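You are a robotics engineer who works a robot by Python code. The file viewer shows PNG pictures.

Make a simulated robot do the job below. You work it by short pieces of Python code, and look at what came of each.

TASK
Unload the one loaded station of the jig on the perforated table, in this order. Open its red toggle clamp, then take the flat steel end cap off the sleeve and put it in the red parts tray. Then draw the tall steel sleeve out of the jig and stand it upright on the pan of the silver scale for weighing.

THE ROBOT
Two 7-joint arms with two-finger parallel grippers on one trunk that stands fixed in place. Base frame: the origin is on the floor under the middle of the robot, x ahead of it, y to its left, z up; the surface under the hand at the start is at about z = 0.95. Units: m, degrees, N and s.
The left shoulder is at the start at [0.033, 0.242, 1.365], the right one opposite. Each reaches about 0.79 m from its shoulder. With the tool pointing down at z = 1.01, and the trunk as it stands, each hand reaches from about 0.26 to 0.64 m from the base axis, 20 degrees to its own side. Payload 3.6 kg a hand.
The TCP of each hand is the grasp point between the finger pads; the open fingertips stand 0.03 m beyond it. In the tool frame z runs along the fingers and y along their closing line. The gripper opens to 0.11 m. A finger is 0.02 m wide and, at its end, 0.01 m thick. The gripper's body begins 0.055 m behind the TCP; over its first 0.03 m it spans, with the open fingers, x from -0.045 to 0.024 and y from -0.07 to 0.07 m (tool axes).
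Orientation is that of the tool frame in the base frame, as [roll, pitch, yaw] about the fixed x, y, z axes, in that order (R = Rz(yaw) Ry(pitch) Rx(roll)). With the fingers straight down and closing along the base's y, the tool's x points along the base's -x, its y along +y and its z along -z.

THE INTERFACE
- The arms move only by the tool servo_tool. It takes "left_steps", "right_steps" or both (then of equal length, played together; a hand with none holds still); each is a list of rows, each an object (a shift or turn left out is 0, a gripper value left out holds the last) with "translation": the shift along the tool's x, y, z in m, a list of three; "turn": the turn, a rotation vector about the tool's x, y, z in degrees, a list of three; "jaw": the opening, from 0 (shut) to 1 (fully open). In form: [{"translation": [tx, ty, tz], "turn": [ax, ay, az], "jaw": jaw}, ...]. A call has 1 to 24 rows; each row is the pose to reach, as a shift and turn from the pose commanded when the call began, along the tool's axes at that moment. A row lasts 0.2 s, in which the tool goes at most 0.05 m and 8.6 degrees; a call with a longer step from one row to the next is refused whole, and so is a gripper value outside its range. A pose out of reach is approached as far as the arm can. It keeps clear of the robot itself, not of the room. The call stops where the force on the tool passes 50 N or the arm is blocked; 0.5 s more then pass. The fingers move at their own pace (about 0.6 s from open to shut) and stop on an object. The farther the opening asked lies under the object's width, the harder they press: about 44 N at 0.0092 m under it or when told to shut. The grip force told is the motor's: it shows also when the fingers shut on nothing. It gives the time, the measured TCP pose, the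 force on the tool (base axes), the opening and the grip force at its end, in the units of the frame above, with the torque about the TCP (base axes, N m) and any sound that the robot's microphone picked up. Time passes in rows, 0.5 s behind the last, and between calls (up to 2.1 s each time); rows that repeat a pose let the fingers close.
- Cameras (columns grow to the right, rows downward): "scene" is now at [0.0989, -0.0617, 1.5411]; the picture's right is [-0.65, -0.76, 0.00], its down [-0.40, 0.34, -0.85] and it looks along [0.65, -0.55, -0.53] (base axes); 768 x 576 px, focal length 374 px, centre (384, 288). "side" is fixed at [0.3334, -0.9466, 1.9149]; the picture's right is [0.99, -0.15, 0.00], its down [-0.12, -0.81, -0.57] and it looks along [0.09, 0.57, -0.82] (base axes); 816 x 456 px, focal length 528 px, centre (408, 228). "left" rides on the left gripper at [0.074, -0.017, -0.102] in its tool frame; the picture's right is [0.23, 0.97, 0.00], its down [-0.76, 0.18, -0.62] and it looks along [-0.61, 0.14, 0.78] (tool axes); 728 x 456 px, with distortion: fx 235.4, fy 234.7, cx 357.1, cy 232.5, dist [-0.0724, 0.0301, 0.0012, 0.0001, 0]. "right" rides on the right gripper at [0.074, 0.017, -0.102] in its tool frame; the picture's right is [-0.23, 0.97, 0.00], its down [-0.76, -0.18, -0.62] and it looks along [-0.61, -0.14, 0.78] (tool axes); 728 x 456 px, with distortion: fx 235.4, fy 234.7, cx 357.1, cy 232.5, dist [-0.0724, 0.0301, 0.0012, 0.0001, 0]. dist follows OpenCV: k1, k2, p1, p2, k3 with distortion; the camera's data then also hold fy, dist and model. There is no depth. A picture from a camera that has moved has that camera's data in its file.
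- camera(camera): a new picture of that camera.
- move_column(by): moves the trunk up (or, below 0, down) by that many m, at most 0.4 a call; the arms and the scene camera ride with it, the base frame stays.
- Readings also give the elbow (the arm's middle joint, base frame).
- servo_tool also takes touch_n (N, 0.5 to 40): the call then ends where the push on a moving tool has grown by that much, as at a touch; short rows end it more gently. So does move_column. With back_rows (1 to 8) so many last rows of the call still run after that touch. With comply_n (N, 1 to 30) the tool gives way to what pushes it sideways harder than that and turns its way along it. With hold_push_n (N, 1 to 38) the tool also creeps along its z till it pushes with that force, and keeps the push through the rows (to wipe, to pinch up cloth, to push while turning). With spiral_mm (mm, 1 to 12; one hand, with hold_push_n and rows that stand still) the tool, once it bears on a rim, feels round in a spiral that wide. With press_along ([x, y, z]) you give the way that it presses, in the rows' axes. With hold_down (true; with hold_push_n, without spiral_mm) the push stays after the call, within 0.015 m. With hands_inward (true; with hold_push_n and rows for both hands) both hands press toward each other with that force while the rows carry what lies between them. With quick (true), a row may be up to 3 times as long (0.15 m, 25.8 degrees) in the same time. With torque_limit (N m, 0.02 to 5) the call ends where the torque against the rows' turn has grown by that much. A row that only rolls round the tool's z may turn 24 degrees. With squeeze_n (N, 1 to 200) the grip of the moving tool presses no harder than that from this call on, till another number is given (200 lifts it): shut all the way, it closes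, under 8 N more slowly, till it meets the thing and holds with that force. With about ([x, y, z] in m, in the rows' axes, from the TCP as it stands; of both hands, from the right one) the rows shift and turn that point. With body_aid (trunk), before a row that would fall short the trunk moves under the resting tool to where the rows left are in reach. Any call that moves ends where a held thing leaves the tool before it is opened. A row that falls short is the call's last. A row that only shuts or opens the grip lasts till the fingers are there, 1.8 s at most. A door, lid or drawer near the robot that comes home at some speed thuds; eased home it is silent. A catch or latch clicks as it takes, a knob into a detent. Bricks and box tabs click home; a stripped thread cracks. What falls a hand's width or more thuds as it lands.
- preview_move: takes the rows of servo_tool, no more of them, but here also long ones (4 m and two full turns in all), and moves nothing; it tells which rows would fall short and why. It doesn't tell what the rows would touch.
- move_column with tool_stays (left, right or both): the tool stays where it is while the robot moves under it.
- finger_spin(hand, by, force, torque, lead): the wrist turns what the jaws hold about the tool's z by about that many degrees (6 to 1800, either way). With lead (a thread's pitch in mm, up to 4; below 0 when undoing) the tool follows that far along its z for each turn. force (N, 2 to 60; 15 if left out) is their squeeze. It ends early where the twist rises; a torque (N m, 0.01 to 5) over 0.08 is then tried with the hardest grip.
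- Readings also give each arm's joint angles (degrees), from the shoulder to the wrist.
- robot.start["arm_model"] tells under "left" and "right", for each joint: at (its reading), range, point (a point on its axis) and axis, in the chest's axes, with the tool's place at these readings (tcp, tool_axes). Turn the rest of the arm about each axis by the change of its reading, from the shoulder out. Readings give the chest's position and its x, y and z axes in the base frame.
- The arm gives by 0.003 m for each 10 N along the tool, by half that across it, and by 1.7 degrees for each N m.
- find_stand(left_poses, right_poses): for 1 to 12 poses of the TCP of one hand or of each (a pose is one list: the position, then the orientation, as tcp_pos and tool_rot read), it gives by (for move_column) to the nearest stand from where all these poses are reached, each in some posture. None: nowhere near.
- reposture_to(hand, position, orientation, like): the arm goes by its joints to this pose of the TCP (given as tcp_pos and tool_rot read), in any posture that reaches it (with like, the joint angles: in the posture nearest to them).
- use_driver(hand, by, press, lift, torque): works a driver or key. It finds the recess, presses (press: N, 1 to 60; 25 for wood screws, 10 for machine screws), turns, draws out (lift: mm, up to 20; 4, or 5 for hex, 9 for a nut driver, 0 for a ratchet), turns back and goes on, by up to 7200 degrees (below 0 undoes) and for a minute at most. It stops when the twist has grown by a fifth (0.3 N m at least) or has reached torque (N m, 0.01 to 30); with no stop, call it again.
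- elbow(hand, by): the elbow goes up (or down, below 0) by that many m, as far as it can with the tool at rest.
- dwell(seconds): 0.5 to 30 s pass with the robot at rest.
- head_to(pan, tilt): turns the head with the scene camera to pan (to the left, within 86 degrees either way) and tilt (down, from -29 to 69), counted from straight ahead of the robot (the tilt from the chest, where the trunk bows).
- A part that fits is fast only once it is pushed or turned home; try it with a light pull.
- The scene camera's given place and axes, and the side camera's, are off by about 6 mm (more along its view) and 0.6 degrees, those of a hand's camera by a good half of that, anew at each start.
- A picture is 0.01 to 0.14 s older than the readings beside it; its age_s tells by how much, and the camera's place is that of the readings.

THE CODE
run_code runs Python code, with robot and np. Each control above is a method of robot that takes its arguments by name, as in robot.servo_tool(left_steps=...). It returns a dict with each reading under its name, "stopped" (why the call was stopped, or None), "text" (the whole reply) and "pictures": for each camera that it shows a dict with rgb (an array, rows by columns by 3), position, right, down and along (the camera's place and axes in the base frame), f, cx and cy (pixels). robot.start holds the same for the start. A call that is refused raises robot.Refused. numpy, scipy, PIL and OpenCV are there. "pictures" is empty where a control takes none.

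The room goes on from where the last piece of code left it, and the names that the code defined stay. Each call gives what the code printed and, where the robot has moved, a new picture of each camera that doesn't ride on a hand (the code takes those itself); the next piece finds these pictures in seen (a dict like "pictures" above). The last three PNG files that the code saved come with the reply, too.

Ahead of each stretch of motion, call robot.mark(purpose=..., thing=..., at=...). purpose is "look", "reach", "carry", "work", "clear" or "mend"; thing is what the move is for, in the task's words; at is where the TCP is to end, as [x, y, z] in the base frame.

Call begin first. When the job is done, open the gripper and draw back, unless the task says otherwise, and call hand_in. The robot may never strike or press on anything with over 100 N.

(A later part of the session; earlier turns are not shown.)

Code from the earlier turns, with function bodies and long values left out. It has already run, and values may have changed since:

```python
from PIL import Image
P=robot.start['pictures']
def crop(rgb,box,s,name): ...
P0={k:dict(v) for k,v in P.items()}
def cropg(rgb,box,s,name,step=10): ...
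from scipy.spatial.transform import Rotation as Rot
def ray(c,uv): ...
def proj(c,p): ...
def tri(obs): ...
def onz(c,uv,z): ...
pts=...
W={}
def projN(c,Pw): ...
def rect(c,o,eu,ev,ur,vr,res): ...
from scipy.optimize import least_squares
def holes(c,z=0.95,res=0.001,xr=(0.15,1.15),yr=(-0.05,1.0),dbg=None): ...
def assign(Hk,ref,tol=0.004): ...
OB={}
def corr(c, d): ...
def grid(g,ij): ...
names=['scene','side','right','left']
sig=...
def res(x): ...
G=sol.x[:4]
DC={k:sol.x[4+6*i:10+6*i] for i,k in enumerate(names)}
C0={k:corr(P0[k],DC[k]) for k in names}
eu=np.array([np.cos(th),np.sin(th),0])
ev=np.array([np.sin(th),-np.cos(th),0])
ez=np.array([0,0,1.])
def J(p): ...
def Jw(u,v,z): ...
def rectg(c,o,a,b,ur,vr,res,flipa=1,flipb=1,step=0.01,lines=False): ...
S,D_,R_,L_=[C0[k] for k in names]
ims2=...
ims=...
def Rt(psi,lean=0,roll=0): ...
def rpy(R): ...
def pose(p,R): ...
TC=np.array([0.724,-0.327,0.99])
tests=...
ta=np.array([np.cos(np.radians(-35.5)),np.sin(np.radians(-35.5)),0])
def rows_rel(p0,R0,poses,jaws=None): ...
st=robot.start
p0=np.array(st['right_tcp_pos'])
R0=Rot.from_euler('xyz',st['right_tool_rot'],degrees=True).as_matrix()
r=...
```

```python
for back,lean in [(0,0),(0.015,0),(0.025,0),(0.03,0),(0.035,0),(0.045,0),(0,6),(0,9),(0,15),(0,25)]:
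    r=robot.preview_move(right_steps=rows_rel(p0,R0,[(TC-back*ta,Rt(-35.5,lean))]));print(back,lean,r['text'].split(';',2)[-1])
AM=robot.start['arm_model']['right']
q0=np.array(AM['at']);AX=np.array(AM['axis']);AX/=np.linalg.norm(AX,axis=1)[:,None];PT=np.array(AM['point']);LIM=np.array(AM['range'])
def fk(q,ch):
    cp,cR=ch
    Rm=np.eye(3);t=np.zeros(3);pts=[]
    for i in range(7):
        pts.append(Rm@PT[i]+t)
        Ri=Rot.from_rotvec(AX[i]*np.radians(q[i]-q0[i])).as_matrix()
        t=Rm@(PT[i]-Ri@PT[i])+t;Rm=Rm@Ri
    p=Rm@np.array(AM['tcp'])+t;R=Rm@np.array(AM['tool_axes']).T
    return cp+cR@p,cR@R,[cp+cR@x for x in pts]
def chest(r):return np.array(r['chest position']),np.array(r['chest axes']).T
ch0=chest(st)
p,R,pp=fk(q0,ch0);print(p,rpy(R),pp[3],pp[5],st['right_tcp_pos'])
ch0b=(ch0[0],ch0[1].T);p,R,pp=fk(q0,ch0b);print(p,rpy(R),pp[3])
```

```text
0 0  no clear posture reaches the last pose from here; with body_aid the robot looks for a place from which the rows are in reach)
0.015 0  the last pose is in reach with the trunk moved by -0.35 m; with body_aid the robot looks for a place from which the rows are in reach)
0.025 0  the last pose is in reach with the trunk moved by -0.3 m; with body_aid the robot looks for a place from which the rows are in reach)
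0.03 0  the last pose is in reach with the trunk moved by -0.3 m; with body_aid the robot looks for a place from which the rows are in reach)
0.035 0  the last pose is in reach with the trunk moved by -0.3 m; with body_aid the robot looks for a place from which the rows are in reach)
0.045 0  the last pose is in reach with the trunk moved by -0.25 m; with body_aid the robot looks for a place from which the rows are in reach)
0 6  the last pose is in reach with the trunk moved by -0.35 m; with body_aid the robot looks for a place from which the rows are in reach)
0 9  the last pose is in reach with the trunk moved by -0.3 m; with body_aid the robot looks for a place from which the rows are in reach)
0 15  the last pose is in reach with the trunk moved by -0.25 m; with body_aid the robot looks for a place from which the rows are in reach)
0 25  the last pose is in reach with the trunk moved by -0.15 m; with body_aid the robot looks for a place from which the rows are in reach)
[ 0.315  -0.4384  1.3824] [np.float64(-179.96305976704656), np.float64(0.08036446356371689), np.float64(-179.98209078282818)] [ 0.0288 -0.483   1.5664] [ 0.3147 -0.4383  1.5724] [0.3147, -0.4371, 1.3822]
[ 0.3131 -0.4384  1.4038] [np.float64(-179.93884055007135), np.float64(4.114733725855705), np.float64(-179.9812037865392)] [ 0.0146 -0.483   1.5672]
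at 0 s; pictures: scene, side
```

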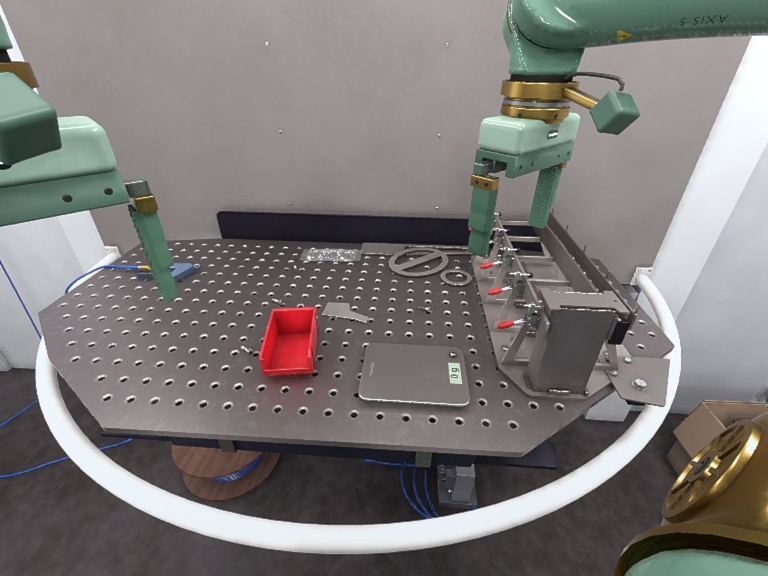

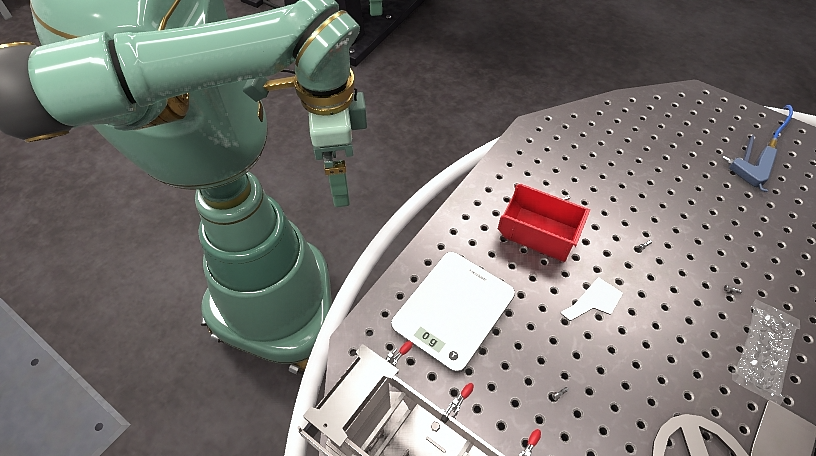

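```python
SH=PT[1].copy();WR=PT[5].copy()
def rot(a,deg):return Rot.from_rotvec(np.array(a)*np.radians(deg)).as_matrix()
def ik_all(p,R,ch,n=60,seed=0):
    rng=np.random.default_rng(seed);sols=[]
    for _ in range(n):
        qi=rng.uniform(LIM[:,0],LIM[:,1])
        def f(q):
            pp,RR,_=fk(q,ch)
            m=(q-LIM.mean(1))/(np.diff(LIM,axis=1)[:,0]/2)
            return np.r_[(pp-p)*100,Rot.from_matrix(RR.T@R).as_rotvec()*30,0.05*m**4]
        s=least_squares(f,qi,bounds=(LIM[:,0],LIM[:,1]),max_nfev=60,x_scale=30)
        if np.linalg.norm(s.fun[:6])<0.1:
            q=s.x
            if all(np.abs(q-o).max()>25 for o in sols):sols.append(q)
    return sols
def chg(h):
    return np.array([0.0131+0.3*h,-0.0014,1.3656-h]),rot([0,1,0],2+45*h)
def marg(q):return np.minimum(q-LIM[:,0],LIM[:,1]-q).min()
keys=[('cl35',Jw(.14,.005,1.12),Rt(45,-35),(0,.15)),('cl70',Jw(.10,.005,1.065),Rt(45,-70),(0,.15,.3)),('cap',Jw(-.03,0,1.195),Rt(45),(0,.15)),('tray',TC-0.03*ta,Rt(-35.5),(.35,)),('slv',Jw(0,0,1.155),Rt(45),(0,.1)),('scale',Jw(.3,0,1.165),Rt(45),(0,.1))]
for n,p,R,hs in keys:
    for h in hs:
        print(n,h)
        for q in sorted(ik_all(p,R,chg(h),n=14),key=lambda q:(q[1]>90,q[5]>0)):print('   ',np.round(q),round(marg(q)),fk(q,chg(h))[2][3])
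```

```text
cl35 0
    [ 85.  -0.  96.  68. -96. -82. -81.] 23 [ 0.3418 -0.2698  1.3219]
    [  52.   13.   41.   68.  -10. -137.  -54.] 27 [ 0.2759 -0.3301  1.188 ]
    [ 100.   62. -121.   68. -140.  118.  101.] 24 [ 0.1997 -0.5078  1.3727]
    [ 60.   5.  57.  68.  60. 118.  31.] 28 [ 0.3031 -0.2967  1.2164]
    [-62. 130.  19.  68. 132. -94. -12.] 4 [ 0.2318 -0.4759  1.43  ]
    [ -61.  132.   15.   68. -100.   91.  112.] 5 [ 0.2371 -0.4695  1.4359]
cl35 0.15
    [104.  -4.  85.  83. -97. -91. -95.] 19 [ 0.3893 -0.2487  1.2436]
    [ 85.   2.  60.  83.  40. 119.  10.] 25 [ 0.3828 -0.2782  1.152 ]
    [ -23.  123.   12.   83.  140. -122.   -1.] 24 [ 0.1922 -0.5018  1.3469]
    [ -21.  127.    6.   83. -115.  115.   98.] 20 [ 0.198  -0.4902  1.3629]
cl70 0
    [  68.    6.   97.   44. -123.  -90.  -47.] 29 [ 0.3113 -0.3039  1.2356]
    [  54.    8.   62.   44.  -79. -105.  -50.] 31 [ 0.2817 -0.314   1.1889]
    [  43.   21.   21.   44.  -20. -132.  -35.] 32 [ 0.2422 -0.3626  1.1654]
    [  72.   47. -107.   44.  109. -141.   11.] 23 [ 0.2481 -0.4522  1.276 ]
    [ 56.  46. -67.  44. 133. 158.  57.] 6 [ 0.2286 -0.4504  1.236 ]
cl70 0.15
    [  80.   -6.   79.   80. -113.  -79.  -82.] 17 [ 0.3752 -0.2391  1.1153]
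    [  58.    5.   48.   80.  -68. -109.  -82.] 28 [ 0.3249 -0.2912  1.0268]
    [  47.   19.   27.   80.  -28. -140.  -65.] 24 [ 0.2791 -0.3562  1.0015]
    [123.  12. 143.  80. 160. -78. -27.] 4 [ 0.3627 -0.3227  1.3152]
    [ -47.  132.    9.   80.  135. -131.   14.] 15 [ 0.2673 -0.4729  1.309 ]
    [ -46.  136.    3.   80. -131.  124.  103.] 11 [ 0.2775 -0.4597  1.3185]
cl70 0.3
    [  93.   -3.   62.   92. -106.  -82. -107.] 20 [ 0.4304 -0.2494  1.0056]
    [  78.    8.   43.   92.  -76. -105. -108.] 31 [ 0.4034 -0.3059  0.938 ]
    [  66.   25.   25.   92.  -37. -139.  -92.] 25 [ 0.3544 -0.3844  0.9053]
    [150.   4. 132.  92. 157. -78. -40.] 7 [ 0.3555 -0.287   1.265 ]
    [  -8.  138.  -10.   92.  143. -139.    8.] 9 [ 0.2388 -0.4544  1.2602]
    [  -8.  141.  -12.   92. -137.  134.   85.] 6 [ 0.2444 -0.4448  1.2667]
cap 0
    [ 124.   36.  113.   67. -111.  -79. -111.] 34 [ 0.2407 -0.4464  1.4813]
    [ 110.   32.  101.   67.  -84.  -93. -113.] 46 [ 0.2719 -0.4326  1.4354]
    [ -18.   80.   40.   67.  121. -131.  -27.] 33 [ 0.041  -0.5532  1.3225]
    [ -38.   83.   53.   67. -144.  124.   63.] 20 [ 0.0353 -0.5552  1.341 ]
    [ 95.  31.  89.  67.  51. 110.   1.] 54 [ 0.2845 -0.4286  1.3803]
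    [142.  43. 126.  67.  -4.  68.  45.] 21 [ 0.1822 -0.4743  1.5143]
    [ -41.  138.  -56.   67. -141.  -69. -101.] 9 [ 0.1919 -0.4696  1.5116]
    [ 20. 103. -35.  67. 137. -96. -46.] 27 [ 0.0383 -0.5502  1.4262]
    [ 15. 105. -34.  67. -96.  93.  76.] 42 [ 0.0415 -0.5482  1.4349]
cap 0.15
    [ 143.   31.   92.   64. -103. -103. -105.] 27 [ 0.2589 -0.4285  1.3884]
    [130.  32.  80.  64.  24. 117.  -3.] 40 [ 0.289  -0.4314  1.3468]
    [ -17.  145.  -69.   64. -140.  -91.  -93.] 2 [ 0.1917 -0.4423  1.426 ]
    [  36.  111.  -24.   64.  151. -128.  -33.] 13 [ 0.0547 -0.538   1.3157]
    [ 24. 121. -32.  64. -95. 112.  60.] 26 [ 0.0617 -0.5191  1.36  ]
    [  0. 138. -53.  64. -44.  92.  50.] 9 [ 0.1264 -0.4698  1.4234]
tray 0.35
    [ 127.   22.  -99.   33.  149. -131.   94.] 15 [ 0.4211 -0.3342  1.105 ]
    [ 131.   -8.  114.   33.  -77. -122.   55.] 15 [ 0.4287 -0.2252  1.1226]
    [ 122.   22.  -79.   33. -151.  141.  172.] 0 [ 0.4265 -0.3339  1.0873]
    [120.  -9.  74.  33.  43. 142. 135.] 14 [ 0.4404 -0.2226  1.085 ]
slv 0
    [ 118.   33.  117.   71. -107.  -74. -113.] 30 [ 0.2626 -0.4329  1.461 ]
    [ 105.   28.  105.   71.  -82.  -88. -114.] 42 [ 0.2893 -0.4156  1.4147]
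    [ -12.   78.   28.   71.  117. -123.  -27.] 41 [ 0.0447 -0.5507  1.3083]
    [ -32.   83.   39.   71. -134.  113.   74.] 30 [ 0.0399 -0.5547  1.3357]
    [ 93.  27.  95.  71.  55. 103.   6.] 50 [ 0.2988 -0.4081  1.3683]
    [ -45.  138.  -49.   71. -145.  -61. -100.] 9 [ 0.2053 -0.4674  1.4992]
    [ 13. 100. -31.  71. 133. -90. -43.] 31 [ 0.0494 -0.5526  1.4097]
    [  3. 104. -27.  71. -92.  84.  84.] 43 [ 0.057  -0.549   1.4272]
slv 0.1
    [ 133.   28.  104.   74. -107.  -86. -111.] 37 [ 0.2759 -0.416   1.4144]
    [ -33.   82.   65.   74.  135. -147.  -11.] 17 [ 0.0611 -0.5555  1.2423]
    [ -47.   83.   76.   74. -157.  143.   54.] 7 [ 0.0573 -0.5559  1.2509]
    [116.  26.  90.  74.  38. 105.   2.] 49 [ 0.3138 -0.408   1.3519]
    [151.  34. 118.  74.  -2.  73.  40.] 19 [ 0.2131 -0.4405  1.4546]
    [ -26.  144.  -60.   74. -146.  -72.  -97.] 3 [ 0.2032 -0.445   1.4574]
    [  26.  112.  -35.   74.  145. -100.  -42.] 19 [ 0.0505 -0.5385  1.3668]
    [ 26. 112. -35.  74. -97. 100.  76.] 35 [ 0.0507 -0.5383  1.3674]
scale 0
    [ 113.    2.  128.   68. -105.  -77.  -78.] 19 [ 0.3297 -0.2786  1.4582]
    [100.  -4. 106.  68. -75. -95. -78.] 19 [ 0.3436 -0.2492  1.4032]
    [  79.   59.  -71.   68. -139.  117.  103.] 25 [ 0.2162 -0.4948  1.3334]
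    [-58. 131.  30.  68. 147. -79. -21.] 8 [ 0.2329 -0.4673  1.453 ]
    [-58. 131.  30.  68. -78.  79. 114.] 8 [ 0.233  -0.4672  1.4531]
scale 0.1
    [ 130.   -1.  123.   75. -107.  -87.  -77.] 22 [ 0.3331 -0.2612  1.4207]
    [ 110.   64.  -93.   75.  137. -125.   10.] 27 [ 0.2214 -0.5103  1.3012]
    [ 104.   64.  -84.   75. -137.  130.   99.] 27 [ 0.2242 -0.5101  1.2882]
    [-37. 126.  32.  75. -90.  96. 111.] 21 [ 0.2172 -0.4852  1.3884]
at 0 s; pictures: none, as the robot has not moved
```

```python
def ik(p,R,ch,qi,w=0.05):
    def f(q):
        pp,RR,_=fk(q,ch)
        m=(q-LIM.mean(1))/(np.diff(LIM,axis=1)[:,0]/2)
        return np.r_[(pp-p)*100,Rot.from_matrix(RR.T@R).as_rotvec()*30,w*m**6]
    s=least_squares(f,np.clip(qi,LIM[:,0]+.1,LIM[:,1]-.1),bounds=(LIM[:,0],LIM[:,1]),max_nfev=80,x_scale=30)
    return s.x,np.linalg.norm(s.fun[:6])
for h in (0,0.06,0.1,0.14):
    print('h',h)
    for n,p,R,qi in [('pre',Jw(.2,-.03,1.17),Rt(45,-40),[-23,123,12,83,140,-122,-1]),('cl40',Jw(.14,.005,1.112),Rt(45,-40),[-23,123,12,83,140,-122,-1]),('cl60',Jw(.10,.005,1.075),Rt(45,-60),[-47,132,9,80,135,-131,14]),('cl75',Jw(.10,.005,1.065),Rt(45,-75),[-47,132,9,80,135,-131,14]),('cap',Jw(-.03,0,1.195),Rt(45),[36,111,-24,64,151,-128,-33]),('caphi',Jw(-.03,0,1.24),Rt(45),[36,111,-24,64,151,-128,-33])]:
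        q,e=ik(p,R,chg(h),np.array(qi,float));print('  ',n,np.round(q),round(marg(q)),round(e,2))
print(r.keys())
```

```text
h 0
   pre [ -59.  135.   25.   75.  139. -111.    5.] 7 0.0
   cl40 [-66. 135.  15.  66. 135. -93. -12.] 0 0.0
   cl60 [-66. 142.  -0.  75. 132. -90.  -4.] 0 4.66
   cl75 [ -66.  143.   -0.   79.  129. -101.    5.] 0 8.77
   cap [  65.   96.  -63.   67.  129. -110.  -38.] 35 0.0
   caphi [  50.   97.  -42.   66.  133. -120.  -33.] 31 0.0
h 0.06
   pre [ -45.  130.   26.   81.  143. -124.   12.] 17 0.0
   cl40 [ -50.  127.   18.   75.  133. -107.   -4.] 16 0.0
   cl60 [ -64.  135.   13.   69.  131. -110.    1.] 2 0.0
   cl75 [ -66.  144.   -0.   72.  136. -109.    4.] 0 2.93
   cap [  51.  101.  -43.   68.  136. -120.  -34.] 28 0.0
   caphi [  35.  103.  -24.   65.  142. -127.  -31.] 22 0.0
h 0.1
   pre [ -35.  131.   22.   84.  148. -129.   13.] 16 0.0
   cl40 [ -40.  124.   19.   79.  134. -117.    1.] 23 0.0
   cl60 [ -53.  130.   13.   76.  130. -119.    6.] 13 0.0
   cl75 [ -65.  136.   13.   70.  134. -127.   12.] 1 0.0
   cap [  45.  104.  -33.   67.  142. -126.  -31.] 22 0.0
   caphi [  30.  108.  -17.   62.  149. -131.  -30.] 15 0.0
h 0.14
   pre [ -26.  133.   17.   86.  153. -132.   12.] 11 0.0
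   cl40 [ -29.  124.   14.   82.  138. -123.    2.] 23 0.0
   cl60 [ -41.  128.   10.   82.  133. -126.    8.] 19 0.0
   cl75 [ -53.  134.   10.   77.  136. -133.   16.] 13 0.0
   cap [  39.  109.  -25.   64.  149. -130.  -31.] 15 0.0
   caphi [  26.  112.  -12.   58.  156. -136.  -30.] 8 0.0
dict_keys(['stopped', 'text', 'right hand would fall short', 'pictures'])
at 0 s; pictures: none, as the robot has not moved
```

```python
robot.mark(purpose='reach',thing='red toggle clamp',at=[float(x) for x in Jw(.135,.005,1.105)])
r=robot.move_column(by=-0.12);print(r['text'])
last=r
def cur(r):return np.array(r['right_tcp_pos']),Rot.from_euler('xyz',r['right_tool_rot'],degrees=True).as_matrix()
p0,R0=cur(r)
pv=robot.preview_move(right_steps=rows_rel(p0,R0,[(Jw(.2,-.03,1.17),Rt(45,-40)),(Jw(.14,.005,1.112),Rt(45,-40)),(Jw(.10,.005,1.075),Rt(45,-60)),(Jw(.10,.005,1.065),Rt(45,-70)),(Jw(.17,.005,1.09),Rt(45,-60)),(Jw(.15,.005,1.22),Rt(45,-30)),(Jw(-.03,0,1.23),Rt(45)),(Jw(-.03,0,1.195),Rt(45))]));print(pv['text'])
r=robot.camera(camera='right');Image.fromarray(r['pictures']['right']['rgb']).resize((1456,912),Image.LANCZOS).save('c.png')
R1=r['pictures']['right']
```

```text
clock: 2.0
left_tcp_pos: [0.4107, -0.0353, 1.2797]
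left_tool_rot: [-180.0, 0.2, -180.0]
left_wrist_force: [0.3, 0.2, 0.0]
left_wrist_torque: [0.0, -0.01, 0.0]
left_grip_width: 0.1102
left_grasp_force: 0.0
left_joint angles: [133.8, 3.8, -97.7, 78.4, -89.8, 114.4, -144.7]
left_elbow: [0.306, 0.2351, 1.4335]
right_tcp_pos: [0.3151, -0.4386, 1.2635]
right_tool_rot: [-179.7, 0.6, -180.0]
right_wrist_force: [-0.4, 0.3, -0.2]
right_wrist_torque: [0.03, -0.02, 0.02]
right_grip_width: 0.1102
right_grasp_force: 0.0
right_joint angles: [22.7, 124.8, -1.6, 111.7, 163.9, -112.8, 53.8]
right_elbow: [0.033, -0.4979, 1.424]
trunk travel left (down, up): [-0.359, 0.404]
chest position: [0.0363, -0.0001, 1.2461]
chest axes: [[0.995, 0.0, -0.0996], [0.0, 1.0, 0.0002], [0.0996, -0.0002, 0.995]]
head pan, tilt: [-40.4, 31.7]
every row is in reach
at 2 s; pictures: scene, side, c.png
```

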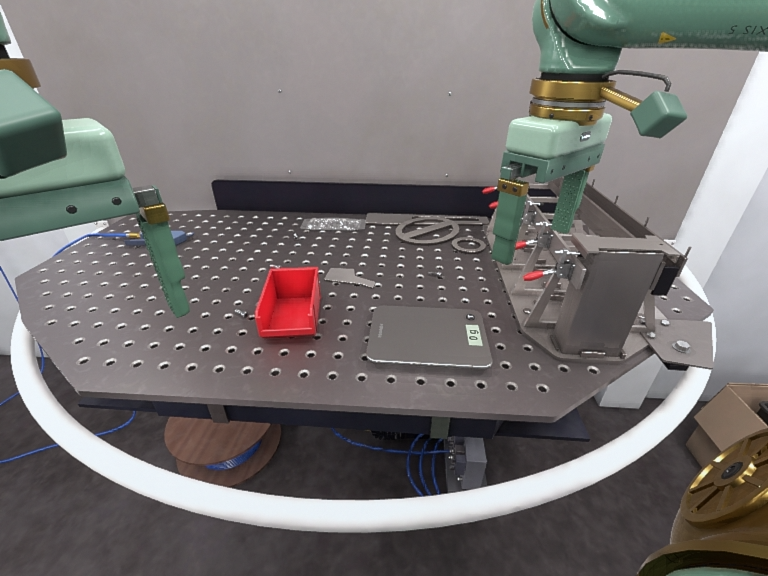

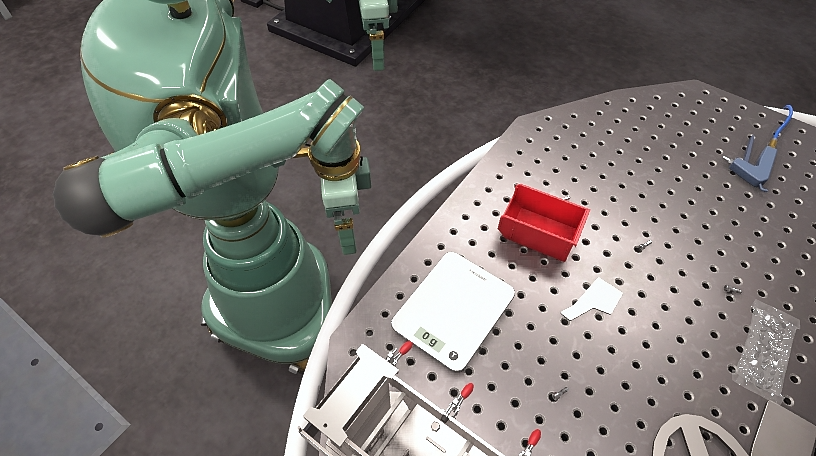

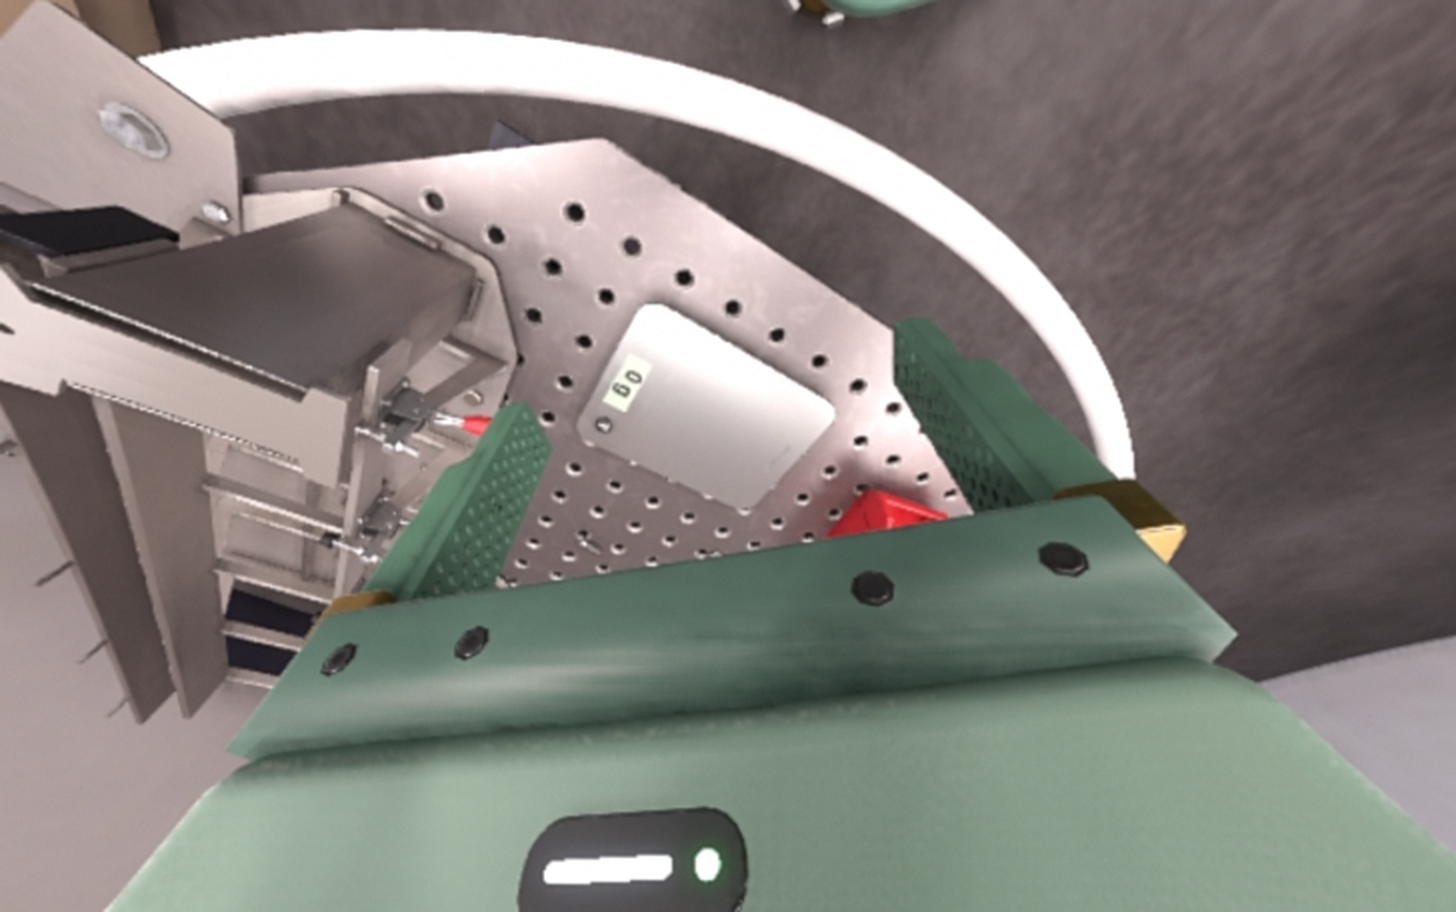

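```python
from scipy.spatial.transform import Slerp
from scipy.interpolate import PchipInterpolator
def path(p0,R0,wps,vmax=0.04,wmax=7.5,ease=True,nmin=2):
    ps=[p0]+[np.array(w[0],float) for w in wps];Rs=[R0]+[w[1] for w in wps]
    d=[max(np.linalg.norm(ps[i+1]-ps[i])/vmax,np.degrees(Rot.from_matrix(Rs[i].T@Rs[i+1]).magnitude())/wmax,1e-3) for i in range(len(wps))]
    s=np.r_[0,np.cumsum(d)]
    fp=PchipInterpolator(s,np.array(ps)) if len(ps)>2 else (lambda t:ps[0]+(ps[1]-ps[0])*t/s[-1])
    sl=Slerp(s,Rot.from_matrix(Rs))
    n=max(nmin,int(np.ceil(s[-1])))
    while True:
        w=np.ones(n)
        if ease and n>=4:w[0]=w[-1]=0.5
        t=np.minimum(np.cumsum(w)/w.sum()*s[-1],s[-1])
        out=[(np.array(fp(x)),sl(x).as_matrix()) for x in t]
        prev=(p0,R0);ok=True
        for o in out:
            if np.linalg.norm(o[0]-prev[0])>min(0.049,vmax*1.2) or np.degrees(Rot.from_matrix(prev[1].T@o[1]).magnitude())>min(8.5,wmax*1.13):ok=False
            prev=o
        if ok:return out
        n+=1
def show(r):
    p,R=cur(r)
    print('t',r['clock'],'stop',r['stopped'],'J',J(p),'p',p,'rot',r['right_tool_rot'],'F',r['right_wrist_force'],'T',r['right_wrist_torque'],'w',r['right_grip_width'],'gf',r['right_grasp_force'],'q',r['right_joint angles'],'chest',r['chest position'])
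    known=('clock','left_','right_','trunk','chest','head')
    for l in r['text'].split('\n'):
        if not l.startswith(known):print('  >',l)
def go(wps,jaw=None,vmax=0.04,wmax=7.5,hold=0,base=None,ease=True,nmin=2,**kw):
    global last
    p0,R0=cur(last) if base is None else base
    ps=path(p0,R0,wps,vmax,wmax,ease,nmin);ps+= [ps[-1]]*hold
    rows=rows_rel(p0,R0,ps,[jaw]*len(ps) if not isinstance(jaw,list) else jaw)
    last=robot.servo_tool(right_steps=rows,**kw);show(last);return last
def cam(k):
    c=robot.camera(camera=k)['pictures'][k];return corr(c,DC[k])
S1=corr(seen['scene'],DC['scene']);R1=corr(R1,DC['right'])
go([(Jw(.178,-.07,1.135),Rt(45,-35))],jaw=0.33)
R2=cam('right');Image.fromarray(R2['rgb']).resize((1456,912),Image.LANCZOS).save('a.png')
u,v=proj(R2,Jw(.09,.005,1.115)).astype(int);cropg(R2['rgb'],(u-80,v-65,u+80,v+65),7,'b.png')
Image.fromarray(np.hstack([rectg(c,Jw(0,0.005,0),eu,ez,(0.03,0.15),(1.06,1.18),0.00017,flipa=-1,flipb=-1) for c in (R2,S1)])).save('c.png')
```

```text
t 4.7 stop None J [ 0.1774 -0.0696  1.1354] p [ 0.3687 -0.522   1.1354] rot [179.6, -35.1, -135.0] F [-0.6, -1.0, 0.0] T [0.03, 0.0, 0.0] w 0.0371 gf 0.0 q [-26.8, 123.7, 17.4, 96.6, 145.4, -125.4, 16.9] chest [0.0367, -0.0002, 1.2464]
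  > right joints allow a turn about the tool's z of: [180.0, -220.0]
at 5 s; pictures: scene, side, a.png, b.png, c.png
```

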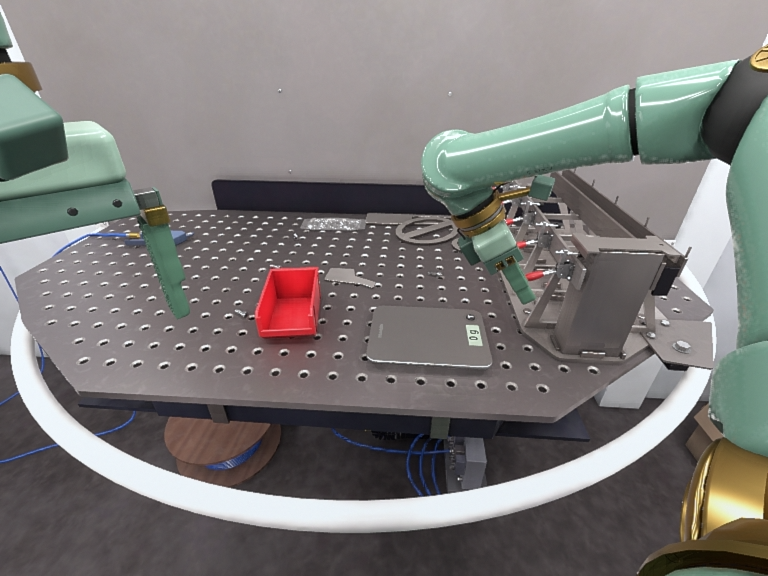

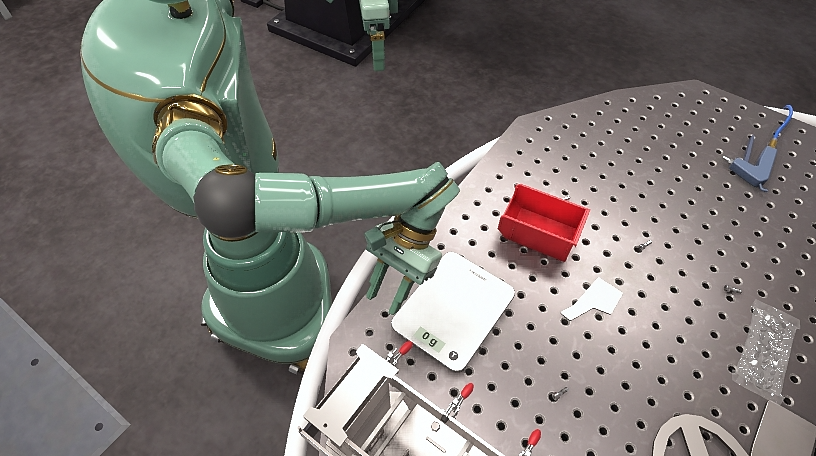

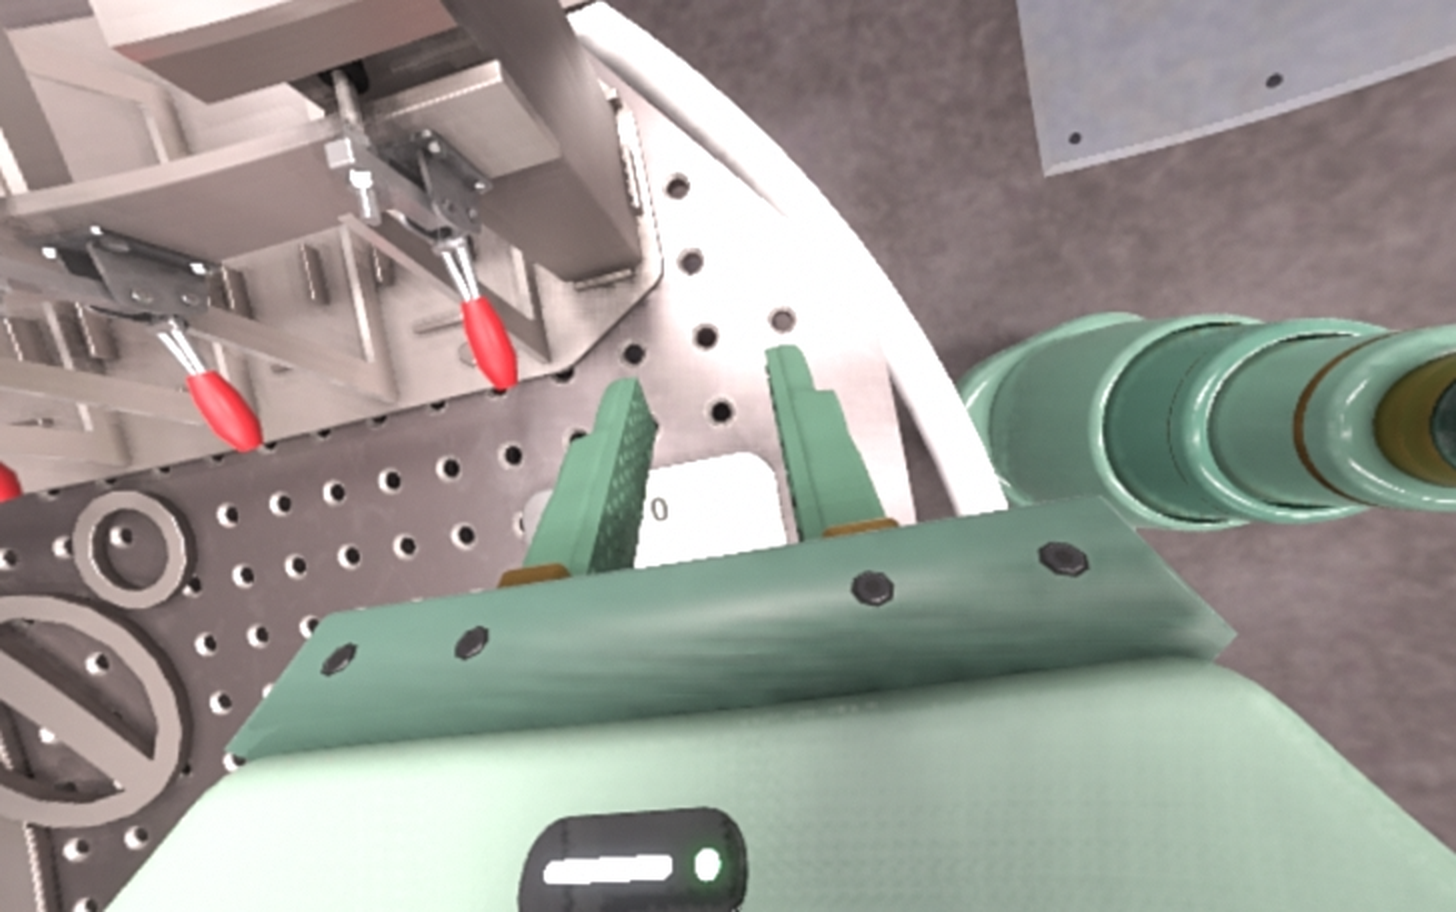

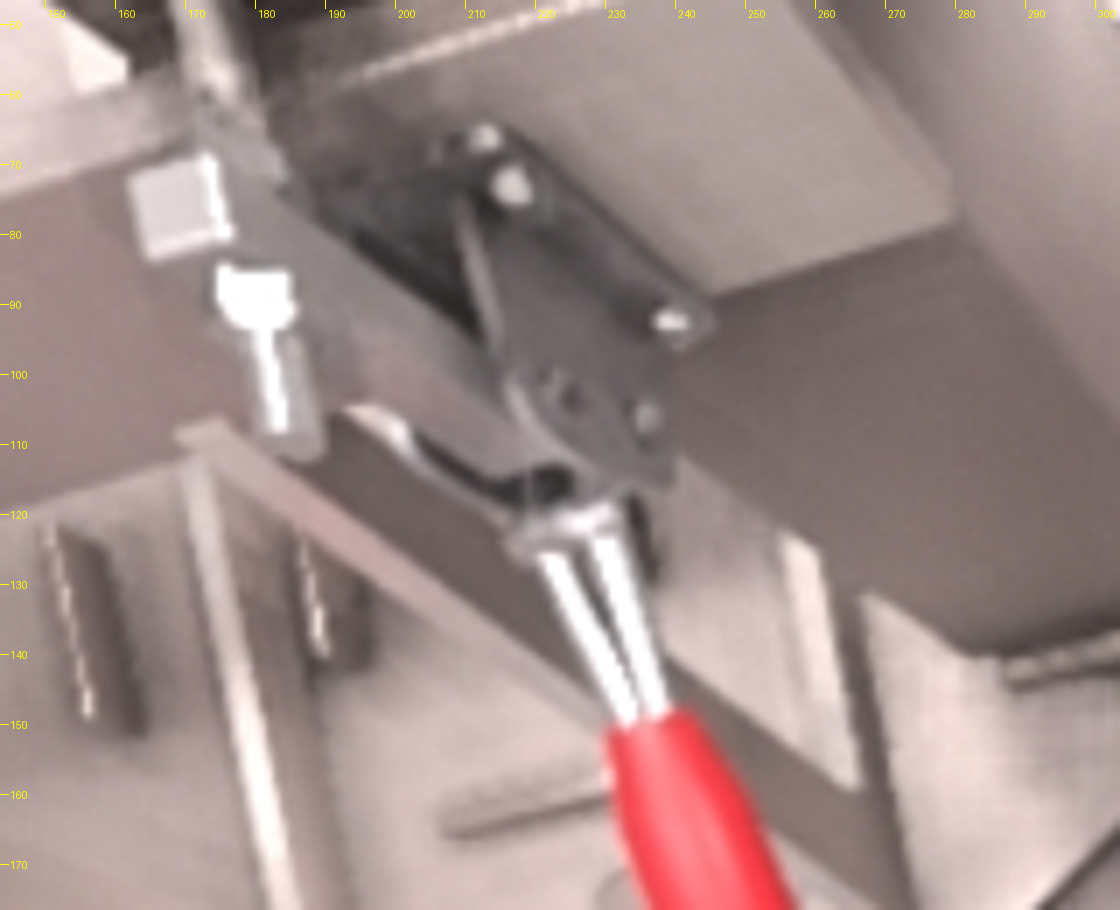

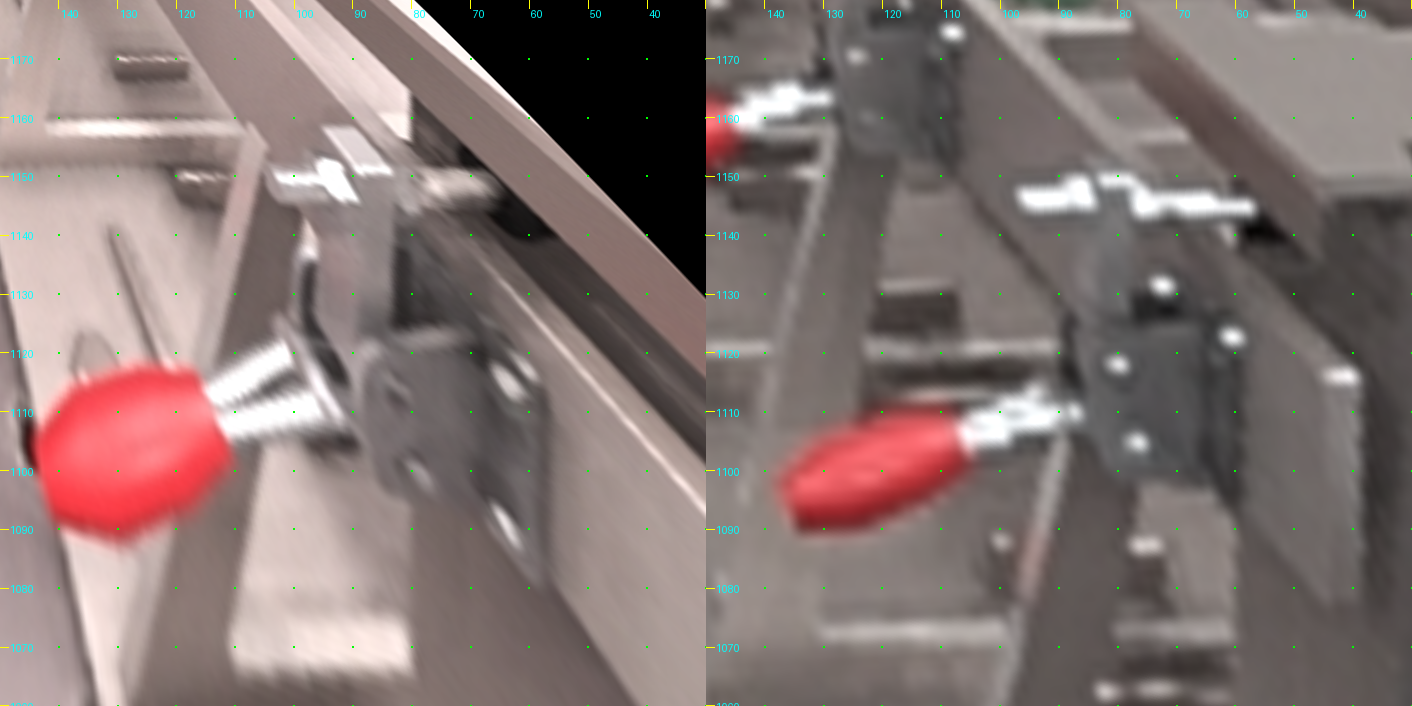

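```python
def uncorr(c,d):
    R2=np.array([c['right'],c['down'],c['along']]).T
    Rm=R2@Rot.from_rotvec(d[3:]).as_matrix().T
    c2=dict(c);c2['position']=c['position']-Rm@d[:3];c2['right'],c2['down'],c2['along']=Rm.T
    return c2
V={k+'0':dict(kind=k,raw=P0[k],ob=OB[k]) for k in names}
def addview(name,kind,c,tol=0.005):
    h=holes(c,z=G[2],xr=(0.1,1.15),yr=(-0.05,1.2))
    th=G[3];e1=np.array([np.cos(th),np.sin(th),0]);e2=np.array([np.sin(th),-np.cos(th),0])
    ij=np.round(np.c_[(h-G[:3])@e1,(h-G[:3])@e2]/0.05)
    e=(grid(G,ij)-h)[:,:2];med=np.median(e,axis=0);ok=np.linalg.norm(e-med,axis=1)<tol
    V[name]=dict(kind=kind,raw=uncorr(c,DC[kind]),ob=(ij[ok],projN(c,h[ok])));print(name,ok.sum(),len(h),med)
addview('S1','scene',S1);addview('R1','right',R1);addview('R2','right',R2)
PTS={k:{'scene0':a,'side0':b,'right0':c} for k,(a,b,c) in pts.items()}
def bundle():
    global G,DC,CV
    vs=list(V)
    def cams(x):return {v:corr(corr(V[v]['raw'],x[4+6*names.index(V[v]['kind']):][:6]),x[28+6*i:34+6*i]) for i,v in enumerate(vs)}
    def res(x):
        r=[];cs=cams(x)
        for i,k in enumerate(names):r.append(x[4+6*i:10+6*i]/sig[k])
        for i,v in enumerate(vs):
            r.append(x[28+6*i:34+6*i]/([0.0006]*3+[np.radians(0.1)]*3))
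            if len(V[v]['ob'][0]):
                e=(projN(cs[v],grid(x[:4],V[v]['ob'][0]))-V[v]['ob'][1]).ravel()/0.8
                r.append(e/np.sqrt(np.sqrt(1+e*e)))
        for k,ob in PTS.items():
            p,_=tri([(cs[v],uv) for v,uv in ob.items()])
            r.append(np.concatenate([proj(cs[v],p)-uv for v,uv in ob.items()])/0.8)
        return np.concatenate(r)
    x0=np.r_[G,np.concatenate([DC[k] for k in names]),np.zeros(6*len(vs))]
    sol=least_squares(res,x0,x_scale=0.003)
    G=sol.x[:4];DC={k:sol.x[4+6*i:10+6*i] for i,k in enumerate(names)};CV=cams(sol.x)
    print('G',G,np.degrees(G[3]),'sd',np.sqrt(np.diag(np.linalg.inv(sol.jac.T@sol.jac)))[:4])
    for k in names:print(k,DC[k][:3],np.degrees(DC[k][3:]))
    for i,v in enumerate(vs):print(v,sol.x[28+6*i:31+6*i],np.degrees(sol.x[31+6*i:34+6*i]),np.std(projN(CV[v],grid(G,V[v]['ob'][0]))-V[v]['ob'][1]) if len(V[v]['ob'][0]) else '')
    for k,ob in PTS.items():
        p,e=tri([(CV[v],uv) for v,uv in ob.items()]);W[k]=p;print(k,J(p),e)
bundle()
Image.fromarray(np.hstack([rectg(CV[c],Jw(0,0.005,0),eu,ez,(0.03,0.15),(1.06,1.18),0.00017,flipa=-1,flipb=-1) for c in ('R2','S1')])).save('c.png')
cropg(R2['rgb'],(30,0,290,200),5,'b.png')
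cropg(R2['rgb'],(10,100,150,240),7,'a.png')
```

```text
S1 137 140 [-0.0002  0.0001]
R1 37 43 [ 0.0003 -0.0006]
R2 22 24 [-0.0066 -0.0009]
G [ 0.6462 -0.545   0.9499  0.7846] 44.955196873931094 sd [0.0011 0.0013 0.0015 0.0021]
scene [-0.0015  0.0024  0.0059] [-0.3858  0.2384 -0.0855]
side [ 0.0007 -0.004  -0.0008] [ 0.0116  0.2366 -0.1188]
right [0.001  0.0007 0.0061] [-0.0982  0.4713  0.1088]
left [ 0.0029 -0.0008  0.0006] [0.2779 0.0019 0.0259]
scene0 [-0.0001 -0.0001  0.0001] [-0.0153  0.0117 -0.0083] 0.1532404160863073
side0 [ 0.     -0.0001 -0.    ] [ 0.0007  0.0148 -0.0074] 0.2556192301417371
right0 [0.     0.0002 0.0002] [-0.0362  0.0518 -0.0069] 0.29793114838535445
left0 [ 0.0003 -0.0001  0.    ] [0.0574 0.0004 0.0054] 0.26521789590203854
S1 [ 0.      0.0001 -0.0001] [-0.0088  0.0032  0.003 ] 0.17706814249106742
R1 [-0.      0.0004 -0.0001] [-0.068   0.023   0.0049] 0.34693491849559477
R2 [ 0.0001 -0.0005  0.0002] [0.084  0.0226 0.0244] 0.5400941343898709
A [ 0.0692 -0.0345  1.1653] [array([-0.2,  0. ]), array([-0.3,  0.1]), array([-0. ,  0.2])]
B [0.0698 0.0339 1.1656] [array([-0.8, -0.6]), array([-0.4,  0.4]), array([-0.1, -0.8])]
C [-0.062  -0.0333  1.1659] [array([-0.1,  0.1]), array([ 0. , -0.1]), array([-0.4, -0. ])]
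D [-0.0619  0.034   1.1662] [array([-0.3, -0.2]), array([-0.2,  0.2]), array([-0. , -0.3])]
hole [-0.053  -0.0002  1.166 ] [array([-0.2,  0.2]), array([-0. , -0.1]), array([-0.4,  0. ])]
tip [0.1412 0.005  1.0916] [array([-0.2,  0.2]), array([-0.4,  0.1]), array([-0.1,  0.4])]
hb [0.1112 0.0052 1.1031] [array([-0.3, -0.4]), array([-0.3,  0.3]), array([ 0.2, -0.3])]
at 5 s; pictures: c.png, b.png, a.png
```

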